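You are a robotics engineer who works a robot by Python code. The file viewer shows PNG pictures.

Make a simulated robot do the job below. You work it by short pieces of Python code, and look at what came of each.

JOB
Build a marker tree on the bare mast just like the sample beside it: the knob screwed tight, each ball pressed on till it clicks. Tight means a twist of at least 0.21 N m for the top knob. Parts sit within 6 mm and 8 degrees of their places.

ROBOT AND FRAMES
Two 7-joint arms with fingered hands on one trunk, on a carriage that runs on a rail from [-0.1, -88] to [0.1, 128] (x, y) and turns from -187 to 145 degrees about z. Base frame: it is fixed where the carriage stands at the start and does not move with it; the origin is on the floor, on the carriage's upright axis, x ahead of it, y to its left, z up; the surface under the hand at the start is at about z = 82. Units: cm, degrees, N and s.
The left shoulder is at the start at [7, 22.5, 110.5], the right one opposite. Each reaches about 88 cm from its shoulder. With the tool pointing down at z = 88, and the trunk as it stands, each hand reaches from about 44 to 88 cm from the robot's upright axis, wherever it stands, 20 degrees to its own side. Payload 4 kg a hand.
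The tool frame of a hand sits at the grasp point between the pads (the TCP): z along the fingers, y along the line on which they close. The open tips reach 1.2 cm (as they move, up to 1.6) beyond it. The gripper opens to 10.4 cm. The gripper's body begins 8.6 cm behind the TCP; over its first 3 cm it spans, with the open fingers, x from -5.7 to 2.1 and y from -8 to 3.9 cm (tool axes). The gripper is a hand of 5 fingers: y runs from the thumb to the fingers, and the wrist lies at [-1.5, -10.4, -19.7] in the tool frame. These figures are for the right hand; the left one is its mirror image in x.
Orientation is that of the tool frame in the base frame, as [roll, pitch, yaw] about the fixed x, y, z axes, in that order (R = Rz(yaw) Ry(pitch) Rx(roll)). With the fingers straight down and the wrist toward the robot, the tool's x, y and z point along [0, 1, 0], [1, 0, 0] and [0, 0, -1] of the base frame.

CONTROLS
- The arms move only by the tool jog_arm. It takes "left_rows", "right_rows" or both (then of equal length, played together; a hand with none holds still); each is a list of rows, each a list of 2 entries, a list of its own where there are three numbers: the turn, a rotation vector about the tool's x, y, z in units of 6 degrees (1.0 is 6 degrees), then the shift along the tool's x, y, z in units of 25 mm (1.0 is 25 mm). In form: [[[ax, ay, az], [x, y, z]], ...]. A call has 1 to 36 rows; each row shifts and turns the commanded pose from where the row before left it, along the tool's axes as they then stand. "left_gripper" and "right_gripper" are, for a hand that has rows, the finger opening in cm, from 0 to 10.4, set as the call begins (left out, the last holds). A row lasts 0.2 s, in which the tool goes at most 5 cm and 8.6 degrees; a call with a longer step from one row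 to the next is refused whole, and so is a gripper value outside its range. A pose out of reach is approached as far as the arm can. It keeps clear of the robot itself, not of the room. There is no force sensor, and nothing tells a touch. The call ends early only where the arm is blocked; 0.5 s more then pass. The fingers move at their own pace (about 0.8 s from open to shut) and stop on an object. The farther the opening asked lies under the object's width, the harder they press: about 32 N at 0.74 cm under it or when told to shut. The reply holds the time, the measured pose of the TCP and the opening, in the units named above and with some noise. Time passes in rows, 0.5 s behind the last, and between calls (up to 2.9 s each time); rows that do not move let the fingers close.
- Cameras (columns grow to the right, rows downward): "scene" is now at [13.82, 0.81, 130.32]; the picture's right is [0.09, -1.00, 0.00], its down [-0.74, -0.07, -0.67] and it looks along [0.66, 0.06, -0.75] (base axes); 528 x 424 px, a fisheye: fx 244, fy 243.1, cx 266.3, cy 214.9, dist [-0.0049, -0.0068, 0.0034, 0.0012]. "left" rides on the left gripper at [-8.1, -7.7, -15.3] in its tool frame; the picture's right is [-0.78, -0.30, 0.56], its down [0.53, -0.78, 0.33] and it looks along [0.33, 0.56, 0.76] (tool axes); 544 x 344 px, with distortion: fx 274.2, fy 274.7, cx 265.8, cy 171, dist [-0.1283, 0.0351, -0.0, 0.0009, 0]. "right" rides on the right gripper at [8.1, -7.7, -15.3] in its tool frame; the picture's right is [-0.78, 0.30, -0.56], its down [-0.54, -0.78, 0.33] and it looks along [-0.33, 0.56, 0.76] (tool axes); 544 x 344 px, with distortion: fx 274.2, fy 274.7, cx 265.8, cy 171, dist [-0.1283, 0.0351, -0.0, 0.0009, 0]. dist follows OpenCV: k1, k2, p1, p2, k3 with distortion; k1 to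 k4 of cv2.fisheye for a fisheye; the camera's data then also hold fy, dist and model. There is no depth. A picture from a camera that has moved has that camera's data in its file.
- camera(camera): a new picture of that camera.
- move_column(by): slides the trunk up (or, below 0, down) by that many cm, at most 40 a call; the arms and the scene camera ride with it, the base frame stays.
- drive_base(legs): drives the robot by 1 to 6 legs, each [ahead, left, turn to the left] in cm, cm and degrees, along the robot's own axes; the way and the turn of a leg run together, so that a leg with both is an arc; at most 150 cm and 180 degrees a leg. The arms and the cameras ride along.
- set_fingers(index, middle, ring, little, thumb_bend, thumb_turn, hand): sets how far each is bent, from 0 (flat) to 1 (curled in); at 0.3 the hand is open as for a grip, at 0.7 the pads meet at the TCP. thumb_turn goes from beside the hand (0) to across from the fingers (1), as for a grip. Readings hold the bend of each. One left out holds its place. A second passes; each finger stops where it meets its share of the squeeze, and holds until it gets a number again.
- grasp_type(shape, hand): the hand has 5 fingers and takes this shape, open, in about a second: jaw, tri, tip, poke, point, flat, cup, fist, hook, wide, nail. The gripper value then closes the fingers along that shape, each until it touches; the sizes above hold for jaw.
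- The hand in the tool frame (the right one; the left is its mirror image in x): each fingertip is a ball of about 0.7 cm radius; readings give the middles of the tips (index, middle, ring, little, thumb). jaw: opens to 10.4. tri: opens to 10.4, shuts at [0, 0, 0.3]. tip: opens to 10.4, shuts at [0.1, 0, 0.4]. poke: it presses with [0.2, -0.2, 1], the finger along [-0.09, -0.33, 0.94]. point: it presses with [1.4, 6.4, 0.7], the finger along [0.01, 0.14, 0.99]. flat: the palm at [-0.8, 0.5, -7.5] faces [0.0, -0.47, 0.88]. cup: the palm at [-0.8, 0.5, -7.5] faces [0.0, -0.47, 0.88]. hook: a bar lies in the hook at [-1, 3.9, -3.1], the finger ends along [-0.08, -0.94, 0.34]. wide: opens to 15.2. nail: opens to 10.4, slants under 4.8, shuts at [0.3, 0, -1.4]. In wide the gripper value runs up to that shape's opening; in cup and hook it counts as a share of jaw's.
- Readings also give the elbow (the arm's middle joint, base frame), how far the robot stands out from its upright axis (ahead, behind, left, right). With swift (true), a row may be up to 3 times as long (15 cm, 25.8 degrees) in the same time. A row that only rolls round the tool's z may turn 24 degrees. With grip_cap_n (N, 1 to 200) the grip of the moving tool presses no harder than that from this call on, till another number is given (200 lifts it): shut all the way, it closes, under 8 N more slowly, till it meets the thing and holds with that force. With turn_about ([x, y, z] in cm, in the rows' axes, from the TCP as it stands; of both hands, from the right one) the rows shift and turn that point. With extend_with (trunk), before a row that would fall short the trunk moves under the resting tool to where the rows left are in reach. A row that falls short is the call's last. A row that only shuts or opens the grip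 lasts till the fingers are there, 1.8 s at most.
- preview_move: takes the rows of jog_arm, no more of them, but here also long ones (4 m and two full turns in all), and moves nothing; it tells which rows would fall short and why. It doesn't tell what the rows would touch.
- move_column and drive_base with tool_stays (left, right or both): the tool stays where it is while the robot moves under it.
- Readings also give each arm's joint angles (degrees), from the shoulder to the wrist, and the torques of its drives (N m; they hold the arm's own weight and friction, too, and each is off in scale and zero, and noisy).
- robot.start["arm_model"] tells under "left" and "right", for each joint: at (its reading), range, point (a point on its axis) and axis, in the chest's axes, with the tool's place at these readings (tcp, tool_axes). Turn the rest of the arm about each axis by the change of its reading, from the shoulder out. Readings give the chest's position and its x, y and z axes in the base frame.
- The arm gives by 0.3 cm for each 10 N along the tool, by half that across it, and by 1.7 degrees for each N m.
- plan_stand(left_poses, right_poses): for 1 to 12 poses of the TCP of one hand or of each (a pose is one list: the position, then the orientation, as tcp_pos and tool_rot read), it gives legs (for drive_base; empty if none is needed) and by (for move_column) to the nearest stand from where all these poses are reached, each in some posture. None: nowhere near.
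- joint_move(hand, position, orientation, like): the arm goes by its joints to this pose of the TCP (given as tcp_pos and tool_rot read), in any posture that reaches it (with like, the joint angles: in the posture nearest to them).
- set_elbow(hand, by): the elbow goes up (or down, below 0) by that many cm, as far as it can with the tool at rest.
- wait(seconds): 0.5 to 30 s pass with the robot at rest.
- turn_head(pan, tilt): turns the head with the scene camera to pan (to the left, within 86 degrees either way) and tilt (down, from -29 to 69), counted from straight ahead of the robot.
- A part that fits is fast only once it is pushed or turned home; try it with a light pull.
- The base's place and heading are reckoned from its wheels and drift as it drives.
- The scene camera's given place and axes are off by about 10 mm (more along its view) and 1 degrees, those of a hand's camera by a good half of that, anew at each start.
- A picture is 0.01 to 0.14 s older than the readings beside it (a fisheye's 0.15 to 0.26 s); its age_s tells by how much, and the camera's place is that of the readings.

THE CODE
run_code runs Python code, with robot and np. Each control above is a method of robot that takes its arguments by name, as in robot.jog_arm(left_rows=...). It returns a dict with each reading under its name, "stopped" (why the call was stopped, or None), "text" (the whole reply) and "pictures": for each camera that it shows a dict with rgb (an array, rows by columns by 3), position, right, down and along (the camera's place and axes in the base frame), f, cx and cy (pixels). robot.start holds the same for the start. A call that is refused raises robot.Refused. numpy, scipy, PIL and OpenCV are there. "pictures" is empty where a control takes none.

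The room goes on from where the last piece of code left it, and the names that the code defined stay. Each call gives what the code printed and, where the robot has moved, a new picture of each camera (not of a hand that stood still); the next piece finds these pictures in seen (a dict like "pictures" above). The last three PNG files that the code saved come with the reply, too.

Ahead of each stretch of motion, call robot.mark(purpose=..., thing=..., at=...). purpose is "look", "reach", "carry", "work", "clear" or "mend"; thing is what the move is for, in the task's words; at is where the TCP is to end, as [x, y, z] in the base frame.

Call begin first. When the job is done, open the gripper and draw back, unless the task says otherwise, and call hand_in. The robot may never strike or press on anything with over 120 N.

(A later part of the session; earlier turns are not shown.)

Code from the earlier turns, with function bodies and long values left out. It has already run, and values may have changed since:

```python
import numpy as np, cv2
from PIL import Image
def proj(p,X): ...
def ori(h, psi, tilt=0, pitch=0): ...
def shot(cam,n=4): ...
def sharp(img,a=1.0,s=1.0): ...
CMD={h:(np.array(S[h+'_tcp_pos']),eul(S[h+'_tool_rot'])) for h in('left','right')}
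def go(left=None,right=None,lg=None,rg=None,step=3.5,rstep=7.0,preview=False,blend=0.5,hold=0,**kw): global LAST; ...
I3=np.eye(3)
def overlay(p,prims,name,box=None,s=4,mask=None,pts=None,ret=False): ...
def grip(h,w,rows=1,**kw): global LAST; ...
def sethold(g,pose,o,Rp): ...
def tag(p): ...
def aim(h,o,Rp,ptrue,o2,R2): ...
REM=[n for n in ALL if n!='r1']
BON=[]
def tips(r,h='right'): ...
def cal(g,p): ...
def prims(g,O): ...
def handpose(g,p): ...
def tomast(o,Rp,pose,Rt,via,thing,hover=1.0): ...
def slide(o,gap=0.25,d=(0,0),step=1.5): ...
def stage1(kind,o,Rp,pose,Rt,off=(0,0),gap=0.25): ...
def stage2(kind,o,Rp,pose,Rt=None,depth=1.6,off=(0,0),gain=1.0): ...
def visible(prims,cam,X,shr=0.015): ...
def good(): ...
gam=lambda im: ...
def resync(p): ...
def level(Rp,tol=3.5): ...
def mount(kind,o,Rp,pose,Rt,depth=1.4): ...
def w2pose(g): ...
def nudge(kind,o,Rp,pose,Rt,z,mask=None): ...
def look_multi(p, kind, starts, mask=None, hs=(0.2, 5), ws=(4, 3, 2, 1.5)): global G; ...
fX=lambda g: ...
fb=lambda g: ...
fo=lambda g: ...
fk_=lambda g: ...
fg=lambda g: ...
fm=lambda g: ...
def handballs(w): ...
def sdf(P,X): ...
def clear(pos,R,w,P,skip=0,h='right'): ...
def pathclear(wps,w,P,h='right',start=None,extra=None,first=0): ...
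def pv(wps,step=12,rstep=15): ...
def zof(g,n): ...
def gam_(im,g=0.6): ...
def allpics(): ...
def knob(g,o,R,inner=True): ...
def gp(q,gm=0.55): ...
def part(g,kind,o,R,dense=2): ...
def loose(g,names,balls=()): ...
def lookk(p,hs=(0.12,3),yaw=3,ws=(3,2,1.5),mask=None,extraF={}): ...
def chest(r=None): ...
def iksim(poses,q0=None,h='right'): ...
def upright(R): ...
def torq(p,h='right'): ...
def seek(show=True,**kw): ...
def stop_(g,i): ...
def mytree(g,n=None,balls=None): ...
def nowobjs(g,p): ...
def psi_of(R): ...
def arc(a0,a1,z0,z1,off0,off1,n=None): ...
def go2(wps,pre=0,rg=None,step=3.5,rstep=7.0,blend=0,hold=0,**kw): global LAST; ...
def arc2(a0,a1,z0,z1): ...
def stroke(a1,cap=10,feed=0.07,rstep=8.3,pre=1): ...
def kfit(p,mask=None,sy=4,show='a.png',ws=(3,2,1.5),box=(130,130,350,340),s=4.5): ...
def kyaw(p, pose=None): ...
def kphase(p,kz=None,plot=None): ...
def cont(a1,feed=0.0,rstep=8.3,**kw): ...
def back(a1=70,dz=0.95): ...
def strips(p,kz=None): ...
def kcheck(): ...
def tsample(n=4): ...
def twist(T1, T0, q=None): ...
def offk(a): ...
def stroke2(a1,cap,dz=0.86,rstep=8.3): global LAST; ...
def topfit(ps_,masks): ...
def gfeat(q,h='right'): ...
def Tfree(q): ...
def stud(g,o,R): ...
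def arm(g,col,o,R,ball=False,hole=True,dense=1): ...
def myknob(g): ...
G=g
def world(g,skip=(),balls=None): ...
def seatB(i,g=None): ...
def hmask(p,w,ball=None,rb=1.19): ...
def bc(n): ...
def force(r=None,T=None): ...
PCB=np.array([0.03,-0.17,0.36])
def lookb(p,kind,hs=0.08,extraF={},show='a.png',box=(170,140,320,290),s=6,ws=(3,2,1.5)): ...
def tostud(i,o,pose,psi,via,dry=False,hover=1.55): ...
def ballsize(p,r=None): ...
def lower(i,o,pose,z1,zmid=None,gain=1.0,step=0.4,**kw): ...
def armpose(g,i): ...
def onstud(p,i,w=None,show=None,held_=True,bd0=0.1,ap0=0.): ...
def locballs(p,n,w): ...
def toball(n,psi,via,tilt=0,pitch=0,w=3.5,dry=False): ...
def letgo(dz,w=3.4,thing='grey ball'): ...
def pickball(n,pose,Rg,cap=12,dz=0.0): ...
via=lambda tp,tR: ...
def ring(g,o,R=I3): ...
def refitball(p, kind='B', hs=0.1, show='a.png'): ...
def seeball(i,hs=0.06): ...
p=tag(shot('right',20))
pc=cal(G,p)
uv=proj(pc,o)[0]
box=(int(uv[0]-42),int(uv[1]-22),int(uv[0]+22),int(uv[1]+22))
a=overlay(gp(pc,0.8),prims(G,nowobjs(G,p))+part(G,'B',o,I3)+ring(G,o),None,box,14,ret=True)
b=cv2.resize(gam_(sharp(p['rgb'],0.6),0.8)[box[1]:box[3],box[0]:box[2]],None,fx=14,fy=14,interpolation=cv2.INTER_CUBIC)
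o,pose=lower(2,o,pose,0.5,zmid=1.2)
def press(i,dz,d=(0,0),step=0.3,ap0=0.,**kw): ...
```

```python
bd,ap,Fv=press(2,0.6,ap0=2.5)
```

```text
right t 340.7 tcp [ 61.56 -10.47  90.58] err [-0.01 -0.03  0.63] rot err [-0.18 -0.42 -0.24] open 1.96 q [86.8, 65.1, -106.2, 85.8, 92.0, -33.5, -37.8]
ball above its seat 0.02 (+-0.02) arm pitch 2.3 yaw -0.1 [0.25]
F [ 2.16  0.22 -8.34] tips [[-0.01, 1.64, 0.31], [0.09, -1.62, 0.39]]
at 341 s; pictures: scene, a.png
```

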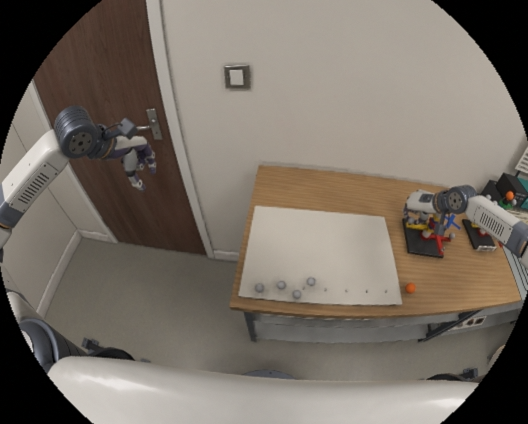

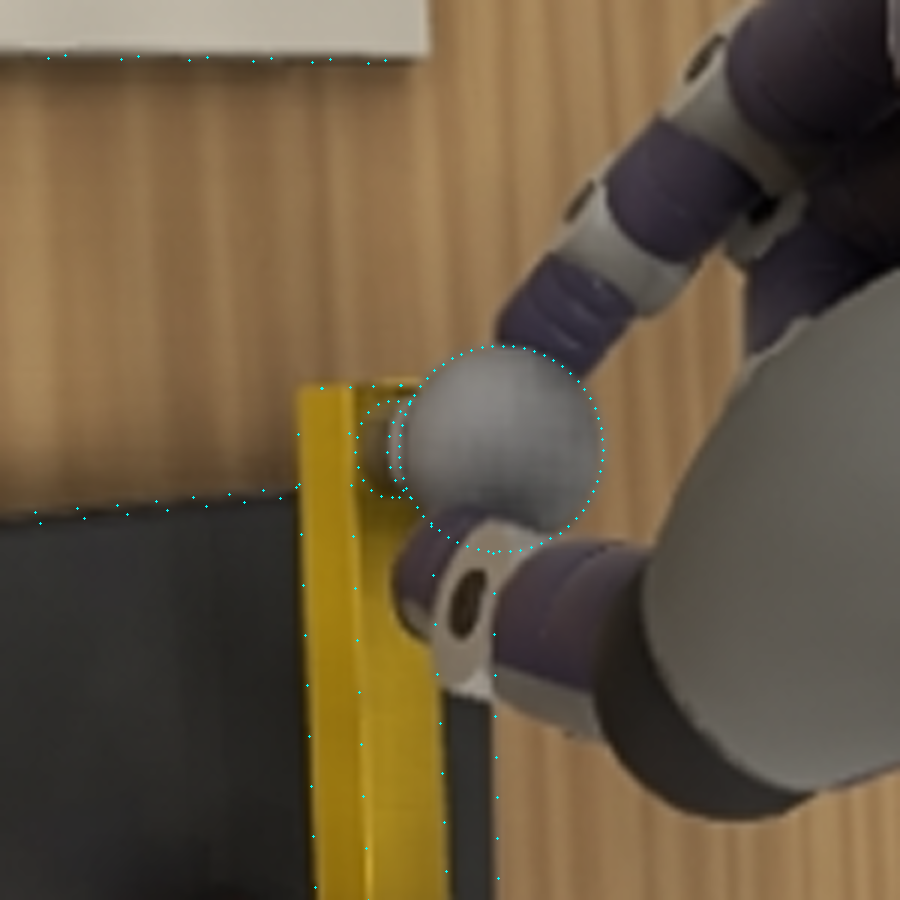

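```python
def pull(i,dz,first=0.0,ap0=-1.5):
    p0,R0_=CMD['right']
    if first: 
        r=go(right=[(p0-[0,0,first],R0_,0.3)],blend=0); print('F',force()); p0=CMD['right'][0]
    r=go(right=[(p0+[0,0,dz-0.4],R0_,0.6),(p0+[0,0,dz],R0_,0.3)],blend=0)
    p=tag(shot('right',8)); globals()['pL']=p; bd,ap=onstud(p,i,show='a.png',ap0=ap0); print('F',force(),'tips',tips(r)); return bd,ap,force()
bd,ap,Fv=pull(2,1.85,first=0.3)
```

```text
right t 341.4 tcp [ 61.75 -10.41  90.59] err [0.18 0.03 0.94] rot err [-0.09 -0.61 -0.27] open 1.98 q [86.6, 65.1, -106.2, 85.8, 91.8, -33.2, -37.7]
F [  1.15   0.56 -10.89]
right t 342.8 tcp [ 61.67 -10.66  91.38] err [ 0.1  -0.22 -0.12] rot err [-0.   -0.04 -0.17] open 1.9 q [87.5, 65.8, -105.4, 86.5, 92.2, -35.3, -37.9]
ball above its seat 0.03 (+-0.02) arm pitch -1.3 yaw 0.2 [0.24]
F [ 0.35 -0.71  1.09] tips [[0.02, 1.68, 0.36], [0.08, -1.73, 0.27]]
at 343 s; pictures: scene, right, a.png
```

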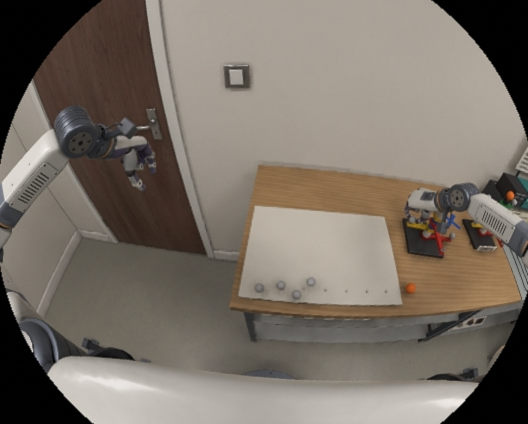

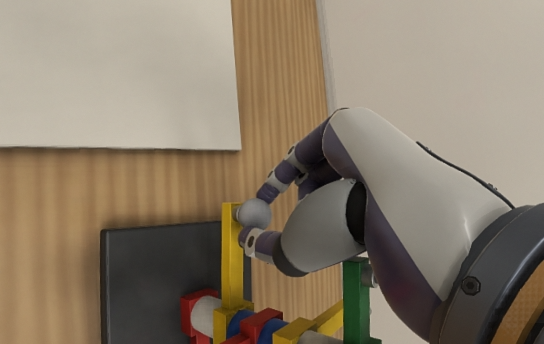

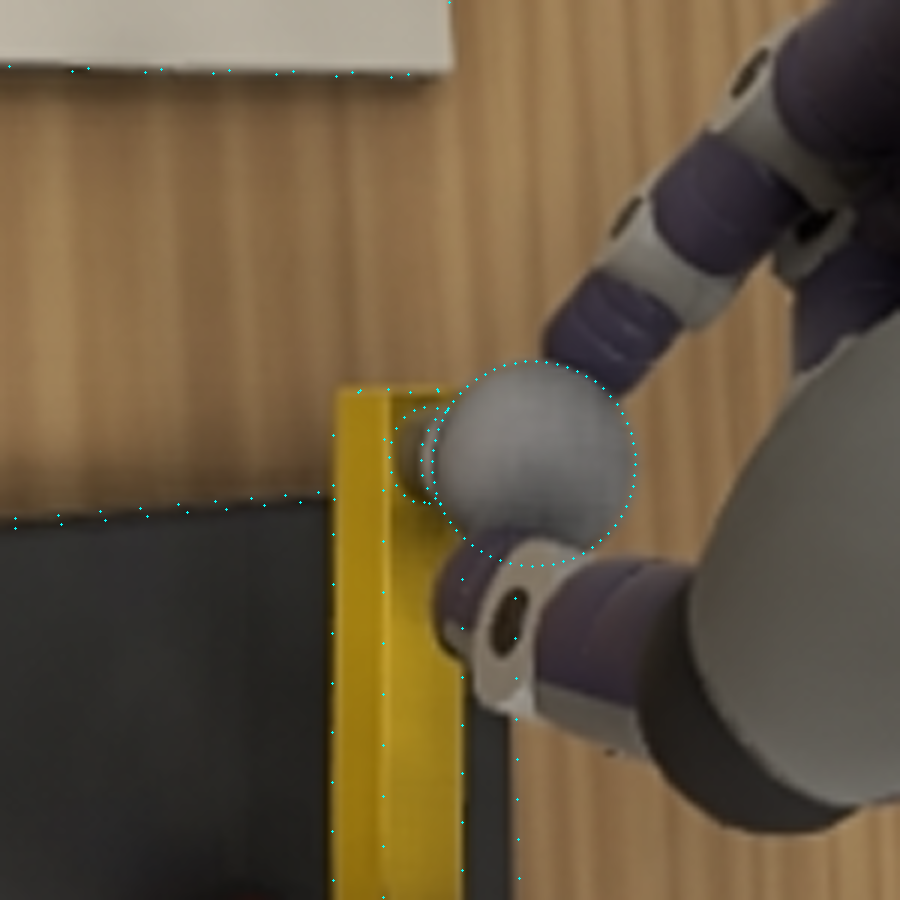

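```python
bd,ap,Fv=press(2,-0.33,ap0=-2)
p0,R0_=CMD['right']; BON.append(2)
via=[(p0+[-0.3,0.5,1.8],R0_,2.0),(np.array([57.5,-4,94.5]),ori('right',46,-16,4),4.2),(np.array([47.0,14,95.0]),ori('right',32,-4),4.8)]
toball('B3',25,via,w=3.4,dry=True)
```

```text
right t 343.9 tcp [ 61.7  -10.69  91.77] err [ 0.13 -0.25 -0.06] rot err [-0.13 -0.2  -0.27] open 1.9 q [87.9, 65.9, -105.2, 86.8, 91.9, -35.8, -37.5]
ball above its seat 0.71 (+-0.03) arm pitch -0.2 yaw 0.0 [0.34]
F [ 0.17 -0.03 -0.4 ] tips [[0.01, 1.63, 0.46], [0.08, -1.73, 0.27]]
12 rows: thumb 0.8, thumb 1.6, thumb 3.8, thumb 7.5, index 10.5, index 10.6, index 10.7, index 10.0, thumb 7.4, thumb 4.9, thumb 2.9, thumb 1.4
13 every row is in reach
right fingertips at the last pose, as now bent (base frame): [[43.6, 22.7, 84.2], [42.3, 21.2, 90.5], [42.9, 19.6, 91.1], [43.3, 18.4, 91.6], [40.6, 21.4, 84.3]]
at 344 s; pictures: scene, right, a.png
```

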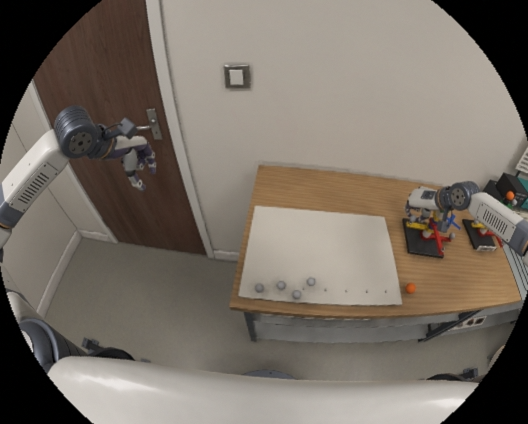

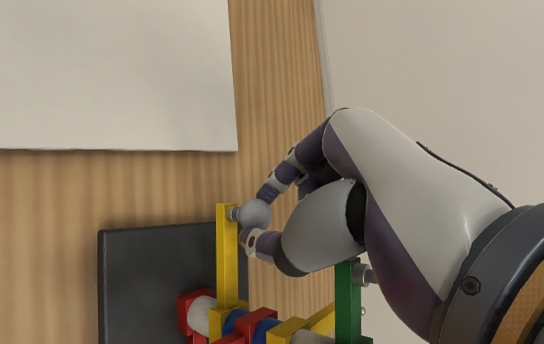

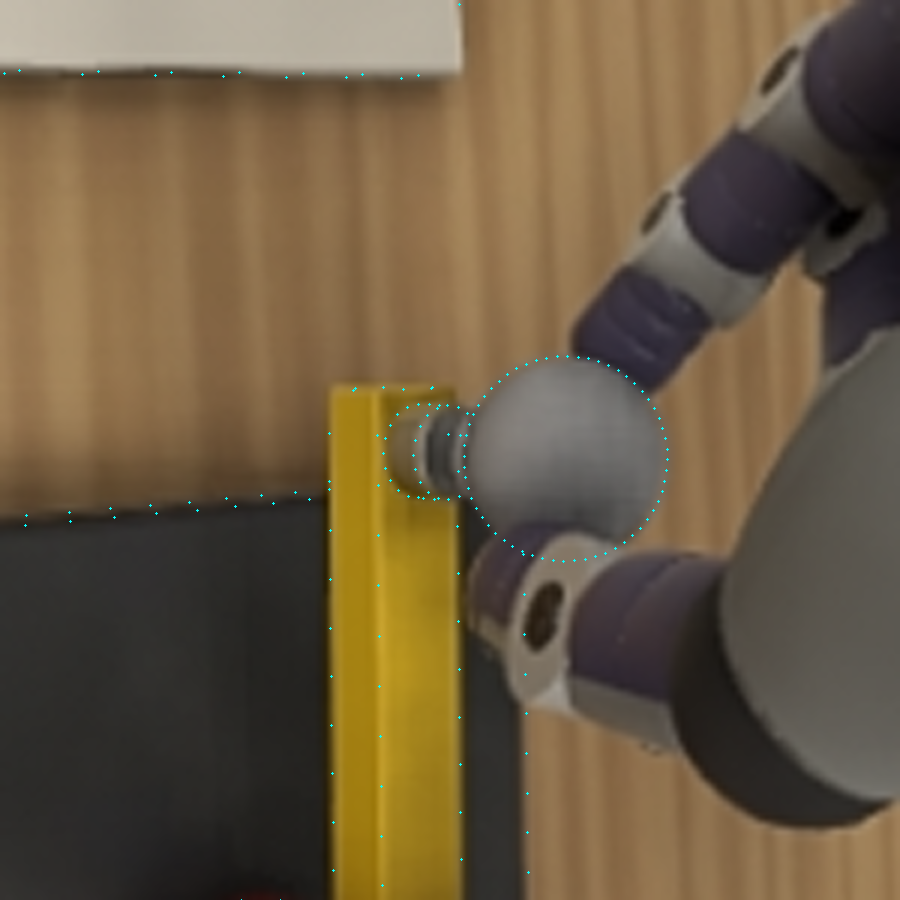

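```python
BON.remove(2)
p0,R0_=CMD['right']
robot.mark(purpose='mend',thing='grey ball',at=(p0-[0,0,0.8]).tolist())
r=go(right=[(p0+[0,0,0.65],R0_,0.5)],blend=0); print('F',force())
r=go(right=[(p0-[0,0,0.35],R0_,0.4)],blend=0); p=tag(shot('right',8)); onstud(p,2,bd0=0.4); print('F',force())
curve=[]
for k in range(5):
    p0,R0_=CMD['right']; r=go(right=[(p0-[0,0,0.15],R0_,0.3)],blend=0); p=tag(shot('right',8)); bd,ap=onstud(p,2,bd0=0.15,ap0=0.3,show='a.png'); Fv=force(); curve.append((round(CMD['right'][0][2],2),round(bd,2),round(ap,1),round(Fv[2],1)))
    if bd<0.05: break
print(curve)
```

```text
right t 344.7 tcp [ 61.59 -10.6   92.54] err [ 0.02 -0.16  0.06] rot err [-0.13 -0.2  -0.27] open 1.94 q [88.4, 66.2, -104.8, 87.2, 92.0, -36.7, -37.4]
F [-0.72 -0.07  0.47]
right t 345.9 tcp [ 61.71 -10.6   91.54] err [ 0.14 -0.16  0.06] rot err [-0.13 -0.2  -0.27] open 1.93 q [87.2, 65.8, -104.9, 86.5, 92.0, -35.5, -37.8]
ball above its seat 0.38 (+-0.03) arm pitch -0.2 yaw 0.4 [0.28]
F [ 0.77  0.3  -0.57]
right t 346.4 tcp [ 61.78 -10.69  91.46] err [ 0.21 -0.25  0.13] rot err [-0.13 -0.2  -0.27] open 1.93 q [87.1, 65.7, -104.9, 86.4, 91.9, -35.4, -37.8]
ball above its seat 0.28 (+-0.03) arm pitch -0.3 yaw 0.5 [0.32]
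right t 347.1 tcp [ 61.7  -10.61  91.28] err [ 0.13 -0.17  0.1 ] rot err [-0.13 -0.2  -0.27] open 1.93 q [88.1, 65.5, -106.8, 86.3, 92.5, -34.5, -37.9]
ball above its seat 0.11 (+-0.02) arm pitch -0.2 yaw 0.4 [0.27]
right t 347.8 tcp [ 61.63 -10.74  91.16] err [ 0.06 -0.3   0.13] rot err [-0.13 -0.2  -0.27] open 1.97 q [88.0, 65.5, -106.7, 86.3, 92.5, -34.4, -37.8]
ball above its seat 0.08 (+-0.02) arm pitch 0.0 yaw 0.5 [0.28]
right t 348.6 tcp [ 61.6  -10.6   90.96] err [ 0.03 -0.16  0.08] rot err [-0.13 -0.2  -0.27] open 2.01 q [87.9, 65.4, -106.8, 86.3, 92.3, -34.2, -37.7]
ball above its seat 0.07 (+-0.02) arm pitch 0.9 yaw 0.3 [0.27]
right t 349.2 tcp [ 61.54 -10.51  90.91] err [-0.03 -0.07  0.18] rot err [-0.13 -0.2  -0.27] open 2.02 q [87.7, 65.3, -106.8, 86.2, 92.3, -34.1, -37.7]
ball above its seat 0.06 (+-0.02) arm pitch 1.6 yaw 0.3 [0.27]
[(np.float64(91.33), 0.28, -0.3, np.float64(-1.3)), (np.float64(91.18), 0.11, -0.2, np.float64(-1.3)), (np.float64(91.03), 0.08, 0.0, np.float64(-2.0)), (np.float64(90.88), 0.07, 0.9, np.float64(-1.8)), (np.float64(90.73), 0.06, 1.6, np.float64(-2.8))]
at 349 s; pictures: scene, right, a.png
```

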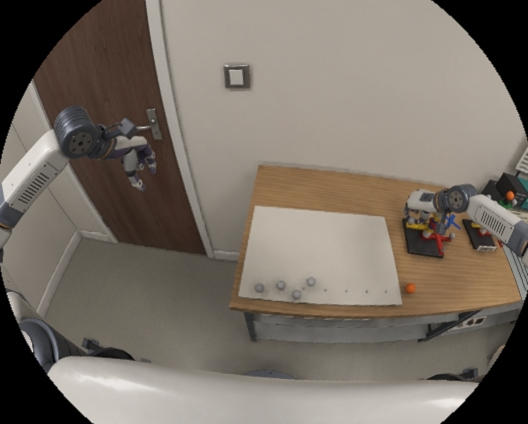

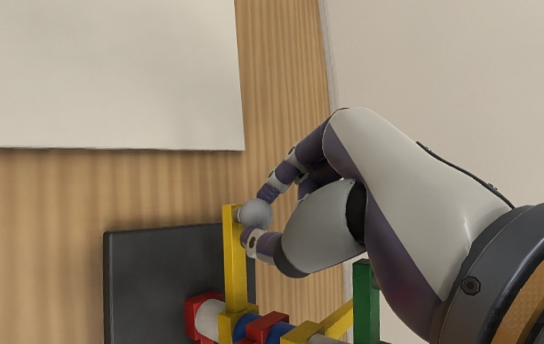

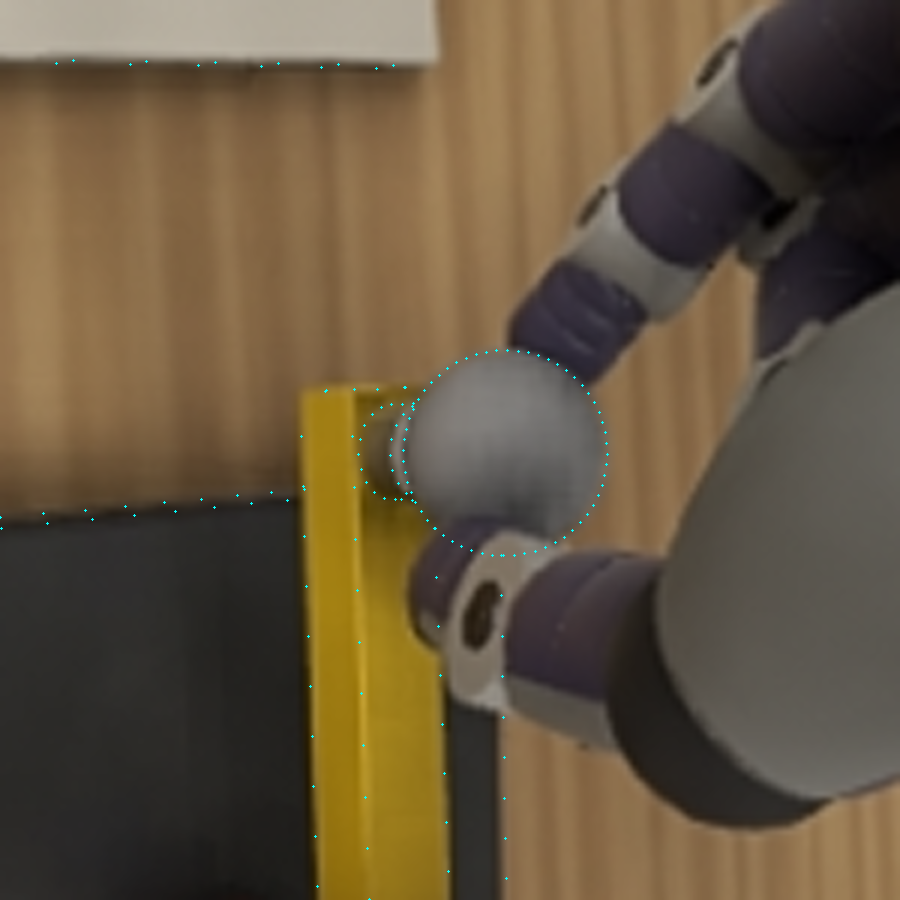

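```python
import io,contextlib
PS=[]
for dz in(0.2,0.25,0.35,0.4,0.4):
    p0,R0_=CMD['right']
    with contextlib.redirect_stdout(io.StringIO()):
        r=go(right=[(p0-[0,0,dz],R0_,0.4)],blend=0,grip_cap_n=12 if len(PS)<2 else 16); p=tag(shot('right',12)); bd,ap=onstud(p,2,bd0=0.05,ap0=2.0,show='a.png')
    Fv=force(); PS.append(p); print(round(CMD['right'][0][2],2),'bd %.3f pitch %.1f'%(bd,ap),Fv,tips(r),r['stopped'])
    if abs(tips(r)[1][0])>0.5 or abs(tips(r)[0][0])>0.5 or ap>4.5: break
```

```text
90.53 bd 0.022 pitch 2.3 [-0.28  0.53 -2.98] [[0.01, 1.59, 0.37], [-0.05, -1.6, 0.3]] None
90.28 bd 0.020 pitch 2.3 [ 1.42  1.5  -6.55] [[0.11, 1.6, 0.38], [0.1, -1.58, 0.35]] None
89.93 bd 0.032 pitch 2.8 [ 2.58  0.81 -9.53] [[0.04, 1.62, 0.46], [-0.01, -1.57, 0.28]] None
89.53 bd 0.017 pitch 2.9 [  2.34   2.04 -12.92] [[-0.08, 1.57, 0.3], [-0.01, -1.57, 0.28]] None
89.13 bd 0.007 pitch 3.3 [  2.6    1.27 -15.26] [[-0.08, 1.57, 0.3], [-0.15, -1.54, 0.15]] None
at 353 s; pictures: scene, right, a.png
```

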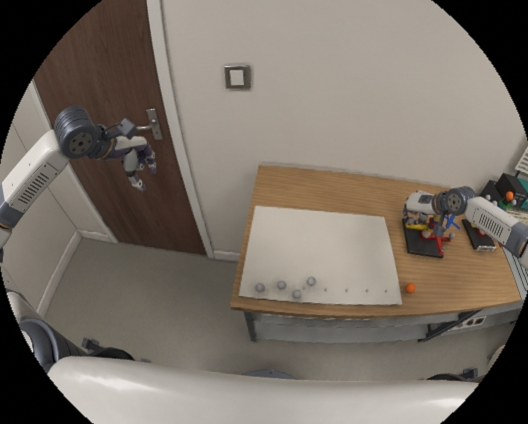

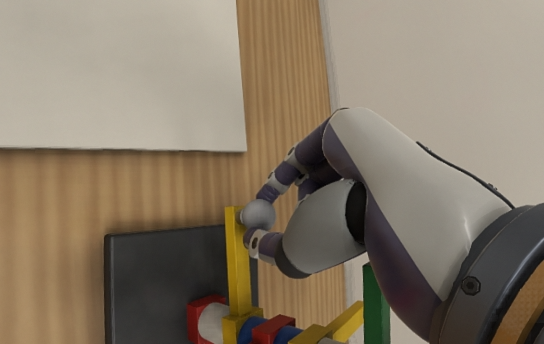

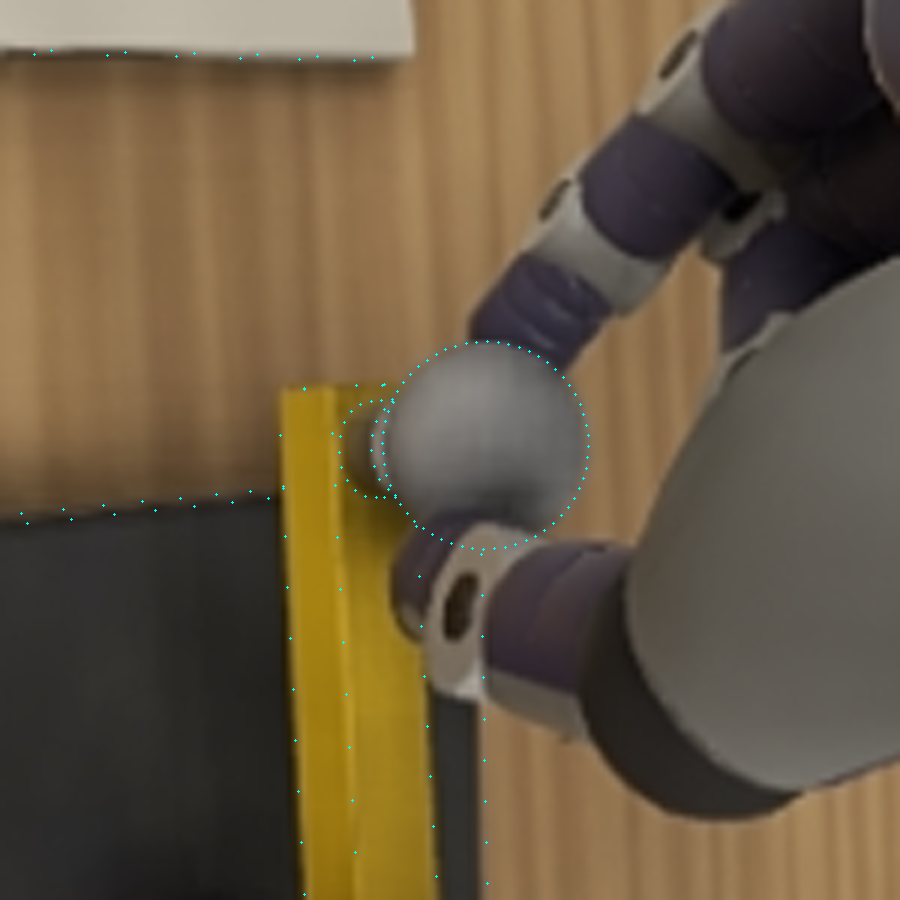

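```python
p0,R0_=CMD['right']
robot.mark(purpose='work',thing='grey ball',at=[p0[0],p0[1],91.7])
for z in(91.5,91.7,91.9,92.1):
    p0,R0_=CMD['right']
    with contextlib.redirect_stdout(io.StringIO()):
        r=go(right=[(np.r_[p0[:2],z],R0_,0.6)],blend=0); p=tag(shot('right',12)); bd,ap=onstud(p,2,bd0=0.1,ap0=-1.0,show='a.png')
    Fv=force(); print(z,'bd %.3f pitch %.1f'%(bd,ap),Fv,tips(r),r['stopped'])
    if bd>0.2 or Fv[2]>4: break
```

```text
91.5 bd 0.036 pitch -1.5 [-0.41 -0.07  3.02] [[0.12, 1.62, 0.38], [-0.05, -1.58, 0.26]] None
91.7 bd 0.737 pitch 0.2 [ 0.72  0.07 -1.15] [[-0.01, 1.64, 0.45], [-0.13, -1.6, 0.29]] None
at 356 s; pictures: scene, right, a.png
```

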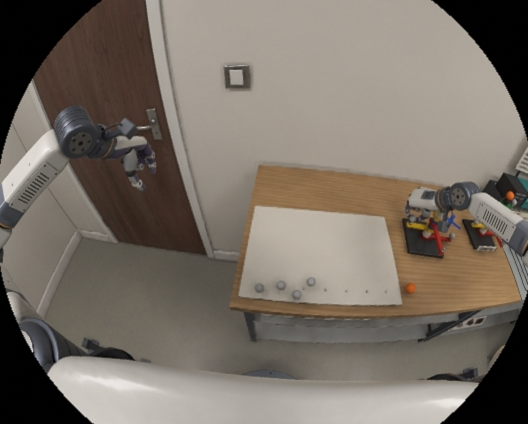

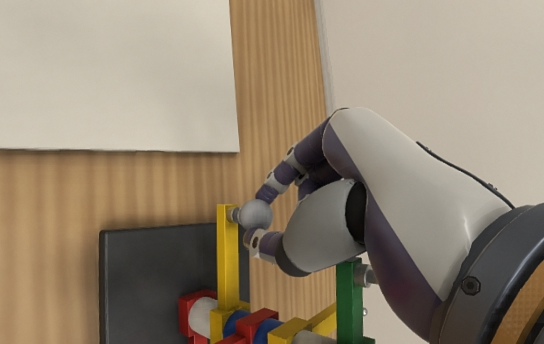

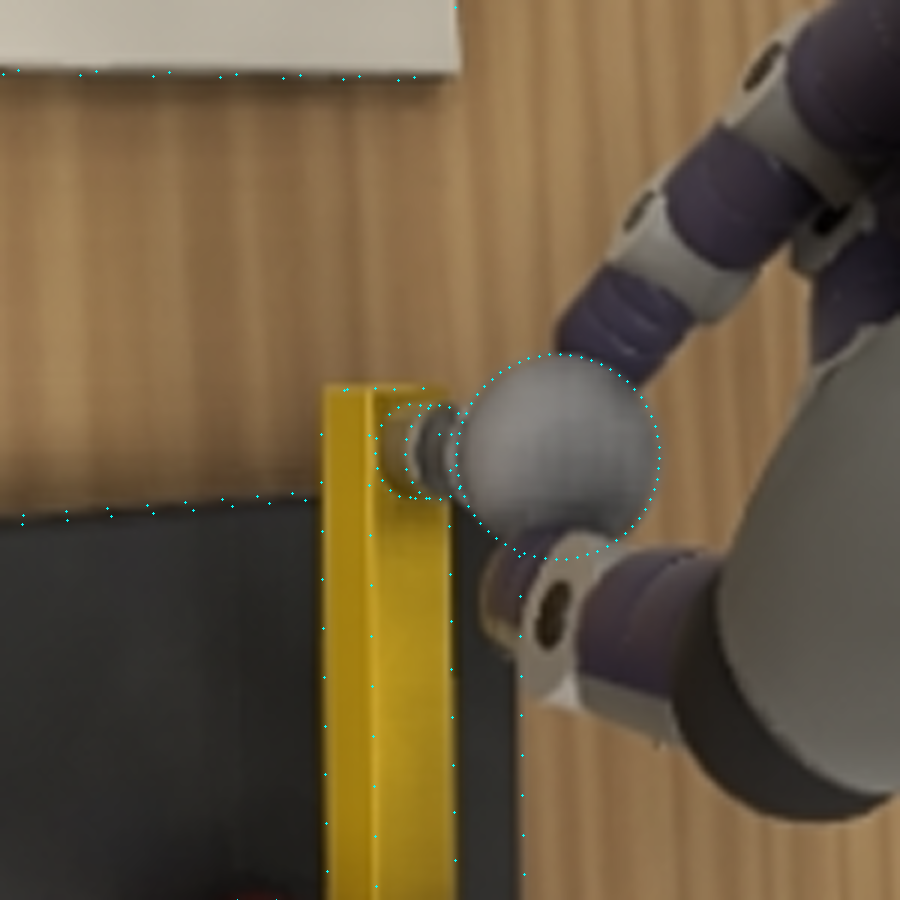

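```python
p0,R0_=CMD['right']
robot.mark(purpose='mend',thing='grey ball',at=[p0[0],p0[1],90.9])
r=go(right=[(p0+[0,0,0.7],R0_,0.5)],blend=0,grip_cap_n=12)
o,pose=seeball(2,hs=0.1)
d=seatB(2)-o; p0=CMD['right'][0]; zs=p0[2]+d[2]; print('cmd z at seat',zs)
r=go(right=[(p0+np.r_[d[:2]*0.6,-0.3],R0_,0.4),(p0+np.r_[d[:2]*0.6,d[2]-1.05],R0_,0.4)],blend=0)
p=tag(shot('right',12)); bd,ap=onstud(p,2,bd0=0.05,ap0=2.0,show='b.png'); print('F',force(),tips(r))
```

```text
right t 356.6 tcp [ 61.59 -10.64  92.62] err [ 0.02 -0.2   0.22] rot err [0.26 0.13 0.16] open 1.81 q [88.2, 66.1, -104.7, 86.7, 93.3, -36.8, -38.8]
part [ 61.75 -10.64  92.11] [0.25 0.4  1.63] off mast [0.95 8.47] slip [-0.03  0.01 -0.02  0.    0.    0.  ] corr [0.15 0.02 0.11] [0.34]
ball in hand [0.14 0.06 0.35] tips [[-0.01, 1.64, 0.45], [-0.13, -1.6, 0.29]] F [-0.75 -0.11  0.54]
off seat [0.04 0.01 1.39] hand-cmd [ 0.17 -0.23  0.09]
cmd z at seat 91.01171499509613
right t 358.5 tcp [ 61.62 -10.45  90.5 ] err [ 0.07 -0.    0.54] rot err [ 0.36 -0.2   0.06] open 1.87 q [85.7, 65.1, -105.6, 85.4, 93.1, -33.2, -39.2]
ball above its seat 0.05 (+-0.02) arm pitch 3.0 yaw 0.0 [0.31]
F [ 0.91 -0.73 -8.3 ] [[0.01, 1.42, 0.39], [-0.28, -1.6, 0.14]]
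at 359 s; pictures: scene, right, a.png, b.png
```

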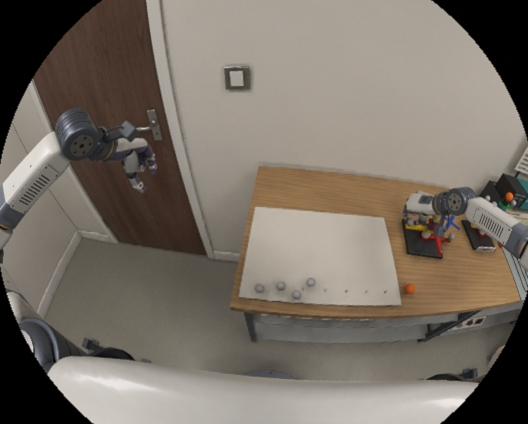

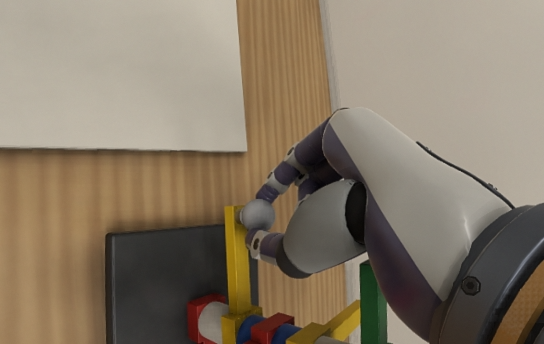

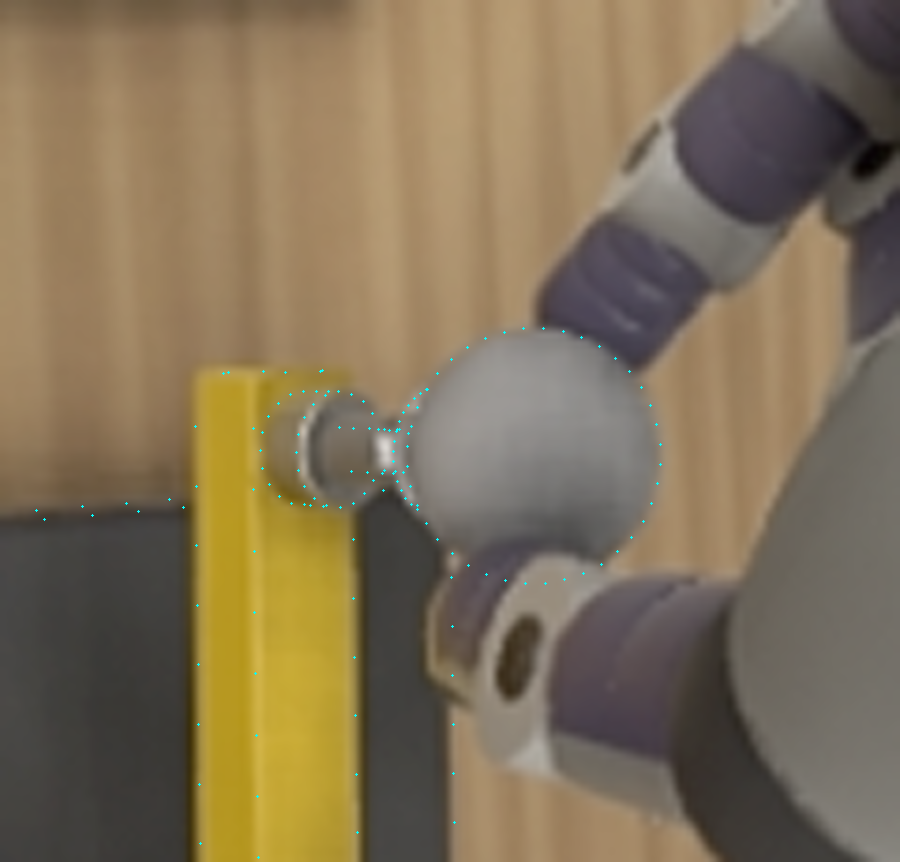

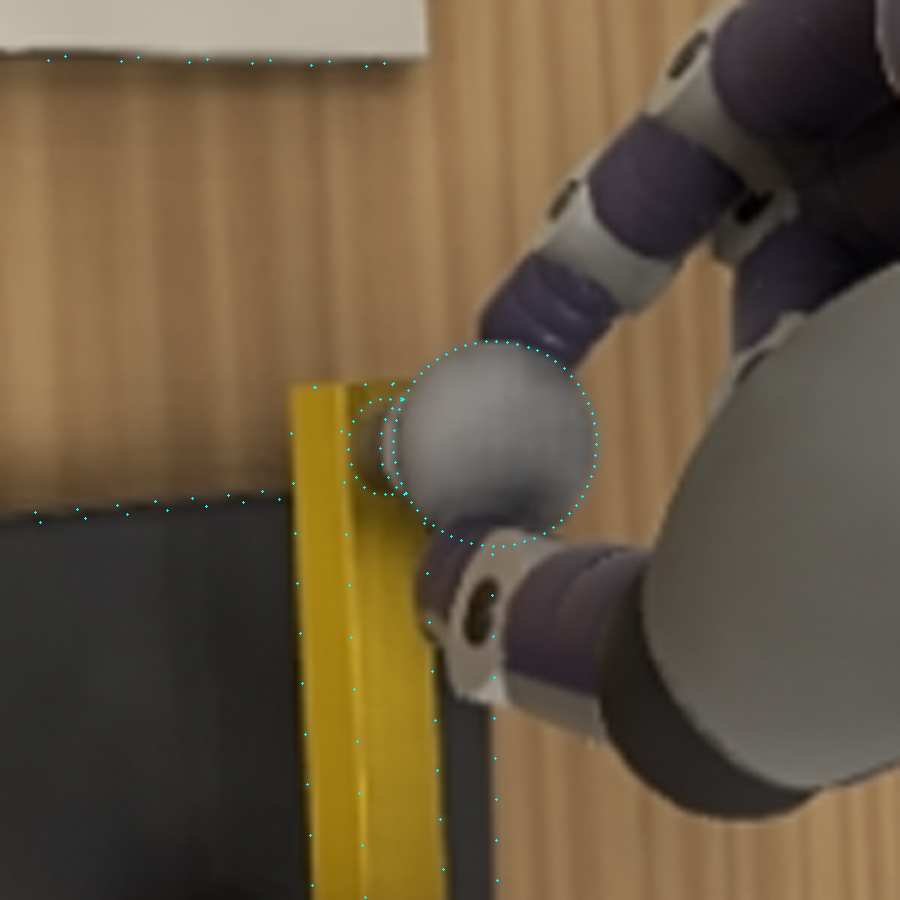

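```python
robot.mark(purpose='work',thing='grey ball',at=[p0[0],p0[1],91.33])
bd,ap,Fv=pull(2,91.33-CMD['right'][0][2],ap0=-0.5)
```

```text
right t 359.7 tcp [ 61.63 -10.73  91.3 ] err [ 0.08 -0.28 -0.03] rot err [0.32 0.21 0.06] open 1.88 q [86.5, 65.6, -104.9, 86.0, 93.2, -34.9, -39.2]
ball above its seat 0.04 (+-0.02) arm pitch -1.0 yaw 0.2 [0.3]
F [-0.23 -0.04  1.07] tips [[0.01, 1.57, 0.37], [-0.2, -1.7, 0.31]]
at 360 s; pictures: scene, right, a.png
```

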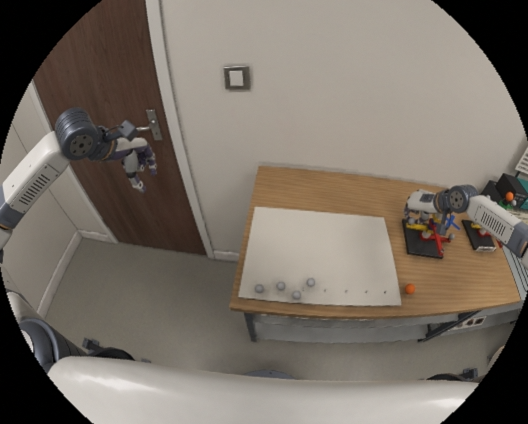

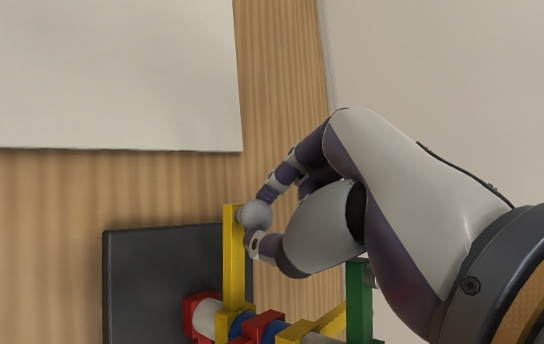

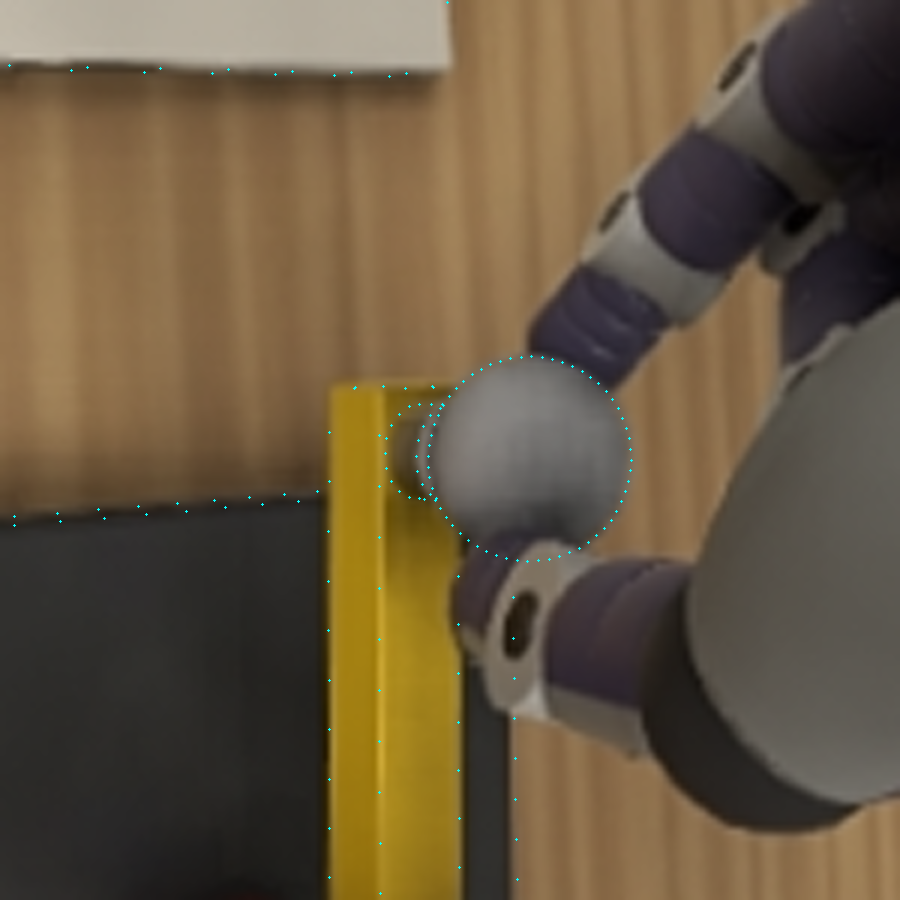

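```python
r=letgo(0.3); BON.append(2); G['ap2']=0.
p=tag(shot('right',8)); onstud(p,2,show='b.png',held_=False)
p0,R0_=CMD['right']
via=[(p0+[-0.4,0.6,2.0],R0_,2.0),(np.array([57.5,-4,94.5]),ori('right',46,-18,4),4.2),(np.array([47.0,14,95.0]),ori('right',32,-12),4.8)]
toball('B3',25,via,tilt=-10,w=3.4,dry=True)
pose,Rg=toball('B3',25,via,tilt=-10,w=3.4)
```

```text
right t 360.6 tcp [ 61.71 -10.51  91.09] err [ 0.16 -0.06  0.06] rot err [0.32 0.21 0.06] open 3.37 q [86.2, 65.5, -105.0, 85.8, 93.1, -34.6, -39.2]
ball above its seat 0.05 (+-0.02) arm pitch 0.3 yaw 0.3 [0.3]
12 rows: thumb 0.5, thumb 1.1, thumb 3.4, thumb 7.2, index 10.4, index 10.6, index 10.7, index 10.1, thumb 7.5, thumb 4.9, thumb 2.9, thumb 1.4
13 every row is in reach
right fingertips at the last pose, as now bent (base frame): [[44.3, 23.1, 84.2], [41.7, 22.0, 89.9], [42.2, 20.6, 91.1], [42.6, 19.6, 91.9], [39.9, 20.9, 84.3]]
right t 363.6 tcp [42.02 22.23 86.92] err [-0.09 -0.04  0.14] rot err [ 0.22 -0.    0.02] open 3.56 q [72.5, 37.3, -106.3, 129.4, 22.7, -78.1, 76.5]
corr [ 0.07 -0.01 -0.03] [0.19]
B3 moved [-0.03 -0.09  0.  ]
at 364 s; pictures: scene, right, b.png, a.png
```

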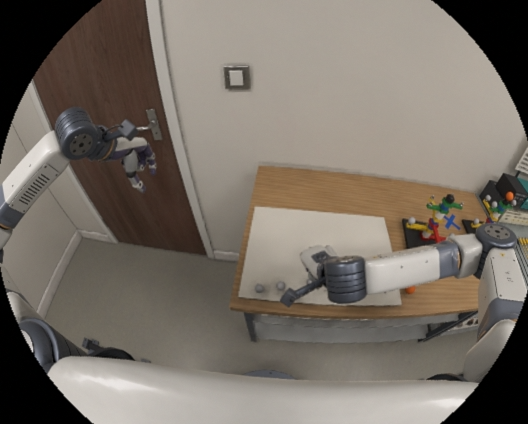

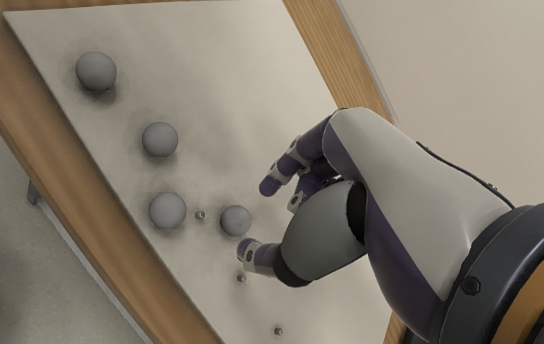

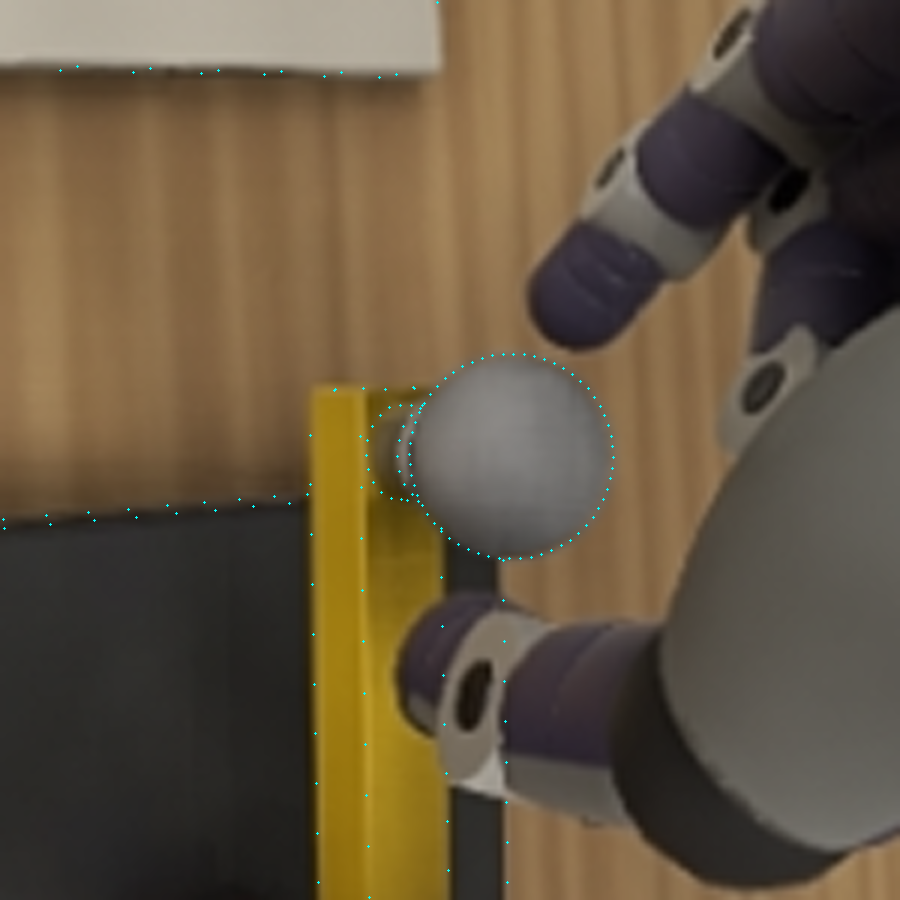

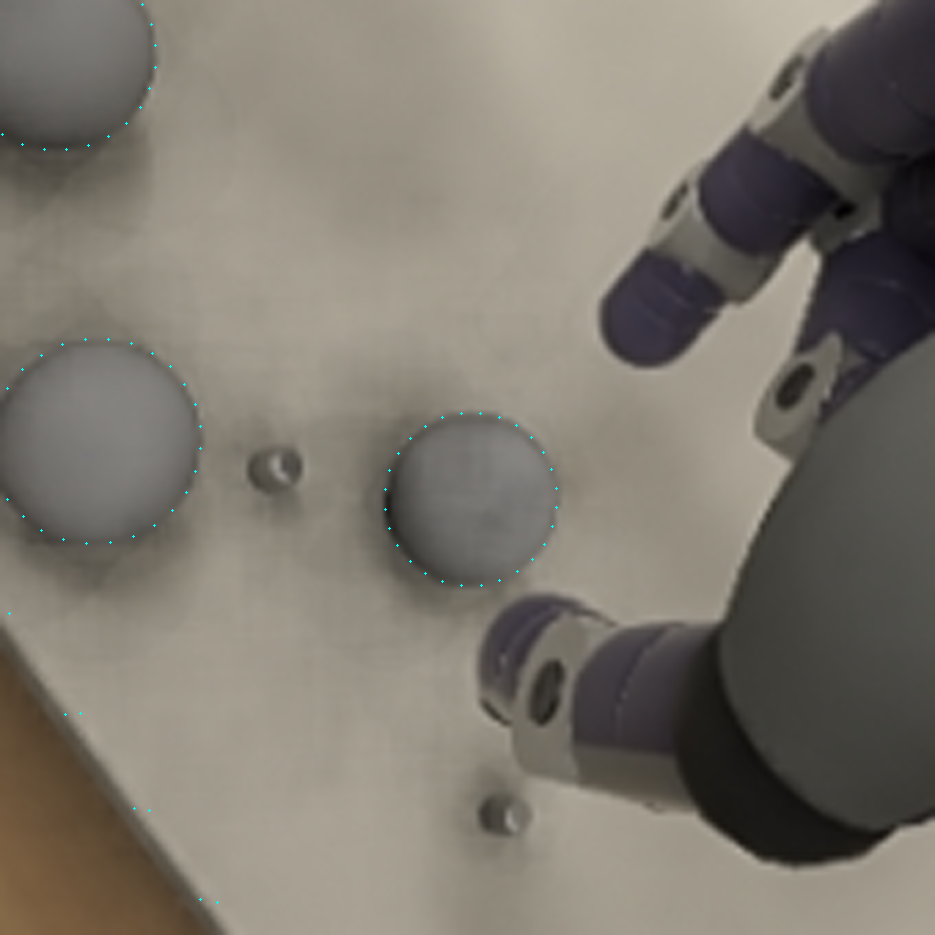

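```python
def pickball(n,pose,Rg,cap=12,dz=0.03):
    kind='o' if n=='ob' else 'B'; c=pose[0]+pose[1]@PCB
    tp,tR=aim('right',c,pose[1],pose[0],bc(n)+[0,0,dz],Rg)
    r=go(right=[(tp,tR)],step=1.3)
    r=grip('right',0,grip_cap_n=cap)
    p=tag(shot('right',10)); REM.remove(n); sethold(G,handpose(G,p),bc(n),I3); globals()['pL']=p; print('expected in hand',G['_ho'])
    o,pose=refitball(p,kind); print('ball moved',o-bc(n)); return o,pose
o,pose=pickball('B3',pose,Rg)
via=lambda tp,tR:[(np.array([44.5,10,95.0]),ori('right',20,-10),4.8),(tp+[-1.0,6,3.0],tR,4.8),(tp+[0,0.8,1.2],tR,3.0)]
tostud(4,o,pose,10,via,dry=True)
```

```text
right t 364.6 tcp [42.33 22.16 84.73] err [ 0.14 -0.27  0.25] rot err [ 0.38 -0.16 -0.  ] open 3.56 q [69.8, 36.7, -107.3, 126.6, 19.6, -76.3, 76.8]
right t 366.2 tcp [42.22 22.21 84.7 ] err [ 0.03 -0.22  0.22] rot err [ 0.38 -0.16 -0.  ] open 2.01 q [69.8, 36.7, -107.3, 126.5, 19.6, -76.2, 76.8]
[[0.07, 1.49, 0.26], [0.05, -1.72, 0.36]]
expected in hand [-0.06 -0.44  0.34]
part [42.29 22.05 84.2 ] [-0.06 -0.13  0.01] off mast [-18.52  41.16] slip [-0.02 -0.   -0.02  0.    0.    0.  ] corr [ 0.03 -0.09  0.09] [0.2]
ball in hand [-0.05 -0.1   0.36] tips [[0.07, 1.49, 0.26], [0.05, -1.72, 0.36]] F [ 0.41  0.03 -0.6 ]
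ball moved [ 0.23 -0.07  0.07]
13 rows: held 0.5, held 2.1, held 4.2, held 6.6, held 8.8, held 10.5, held 11.5, thumb 12.2, held 9.7, held 6.3, held 3.7, held 1.8, held 0.5
13 every row is in reach
right fingertips at the last pose, as now bent (base frame): [[50.8, -17.4, 92.9], [49.0, -17.6, 98.6], [48.9, -19.2, 99.7], [49.1, -20.2, 100.5], [47.7, -18.1, 93.0]]
at 366 s; pictures: scene, right, a.png
```

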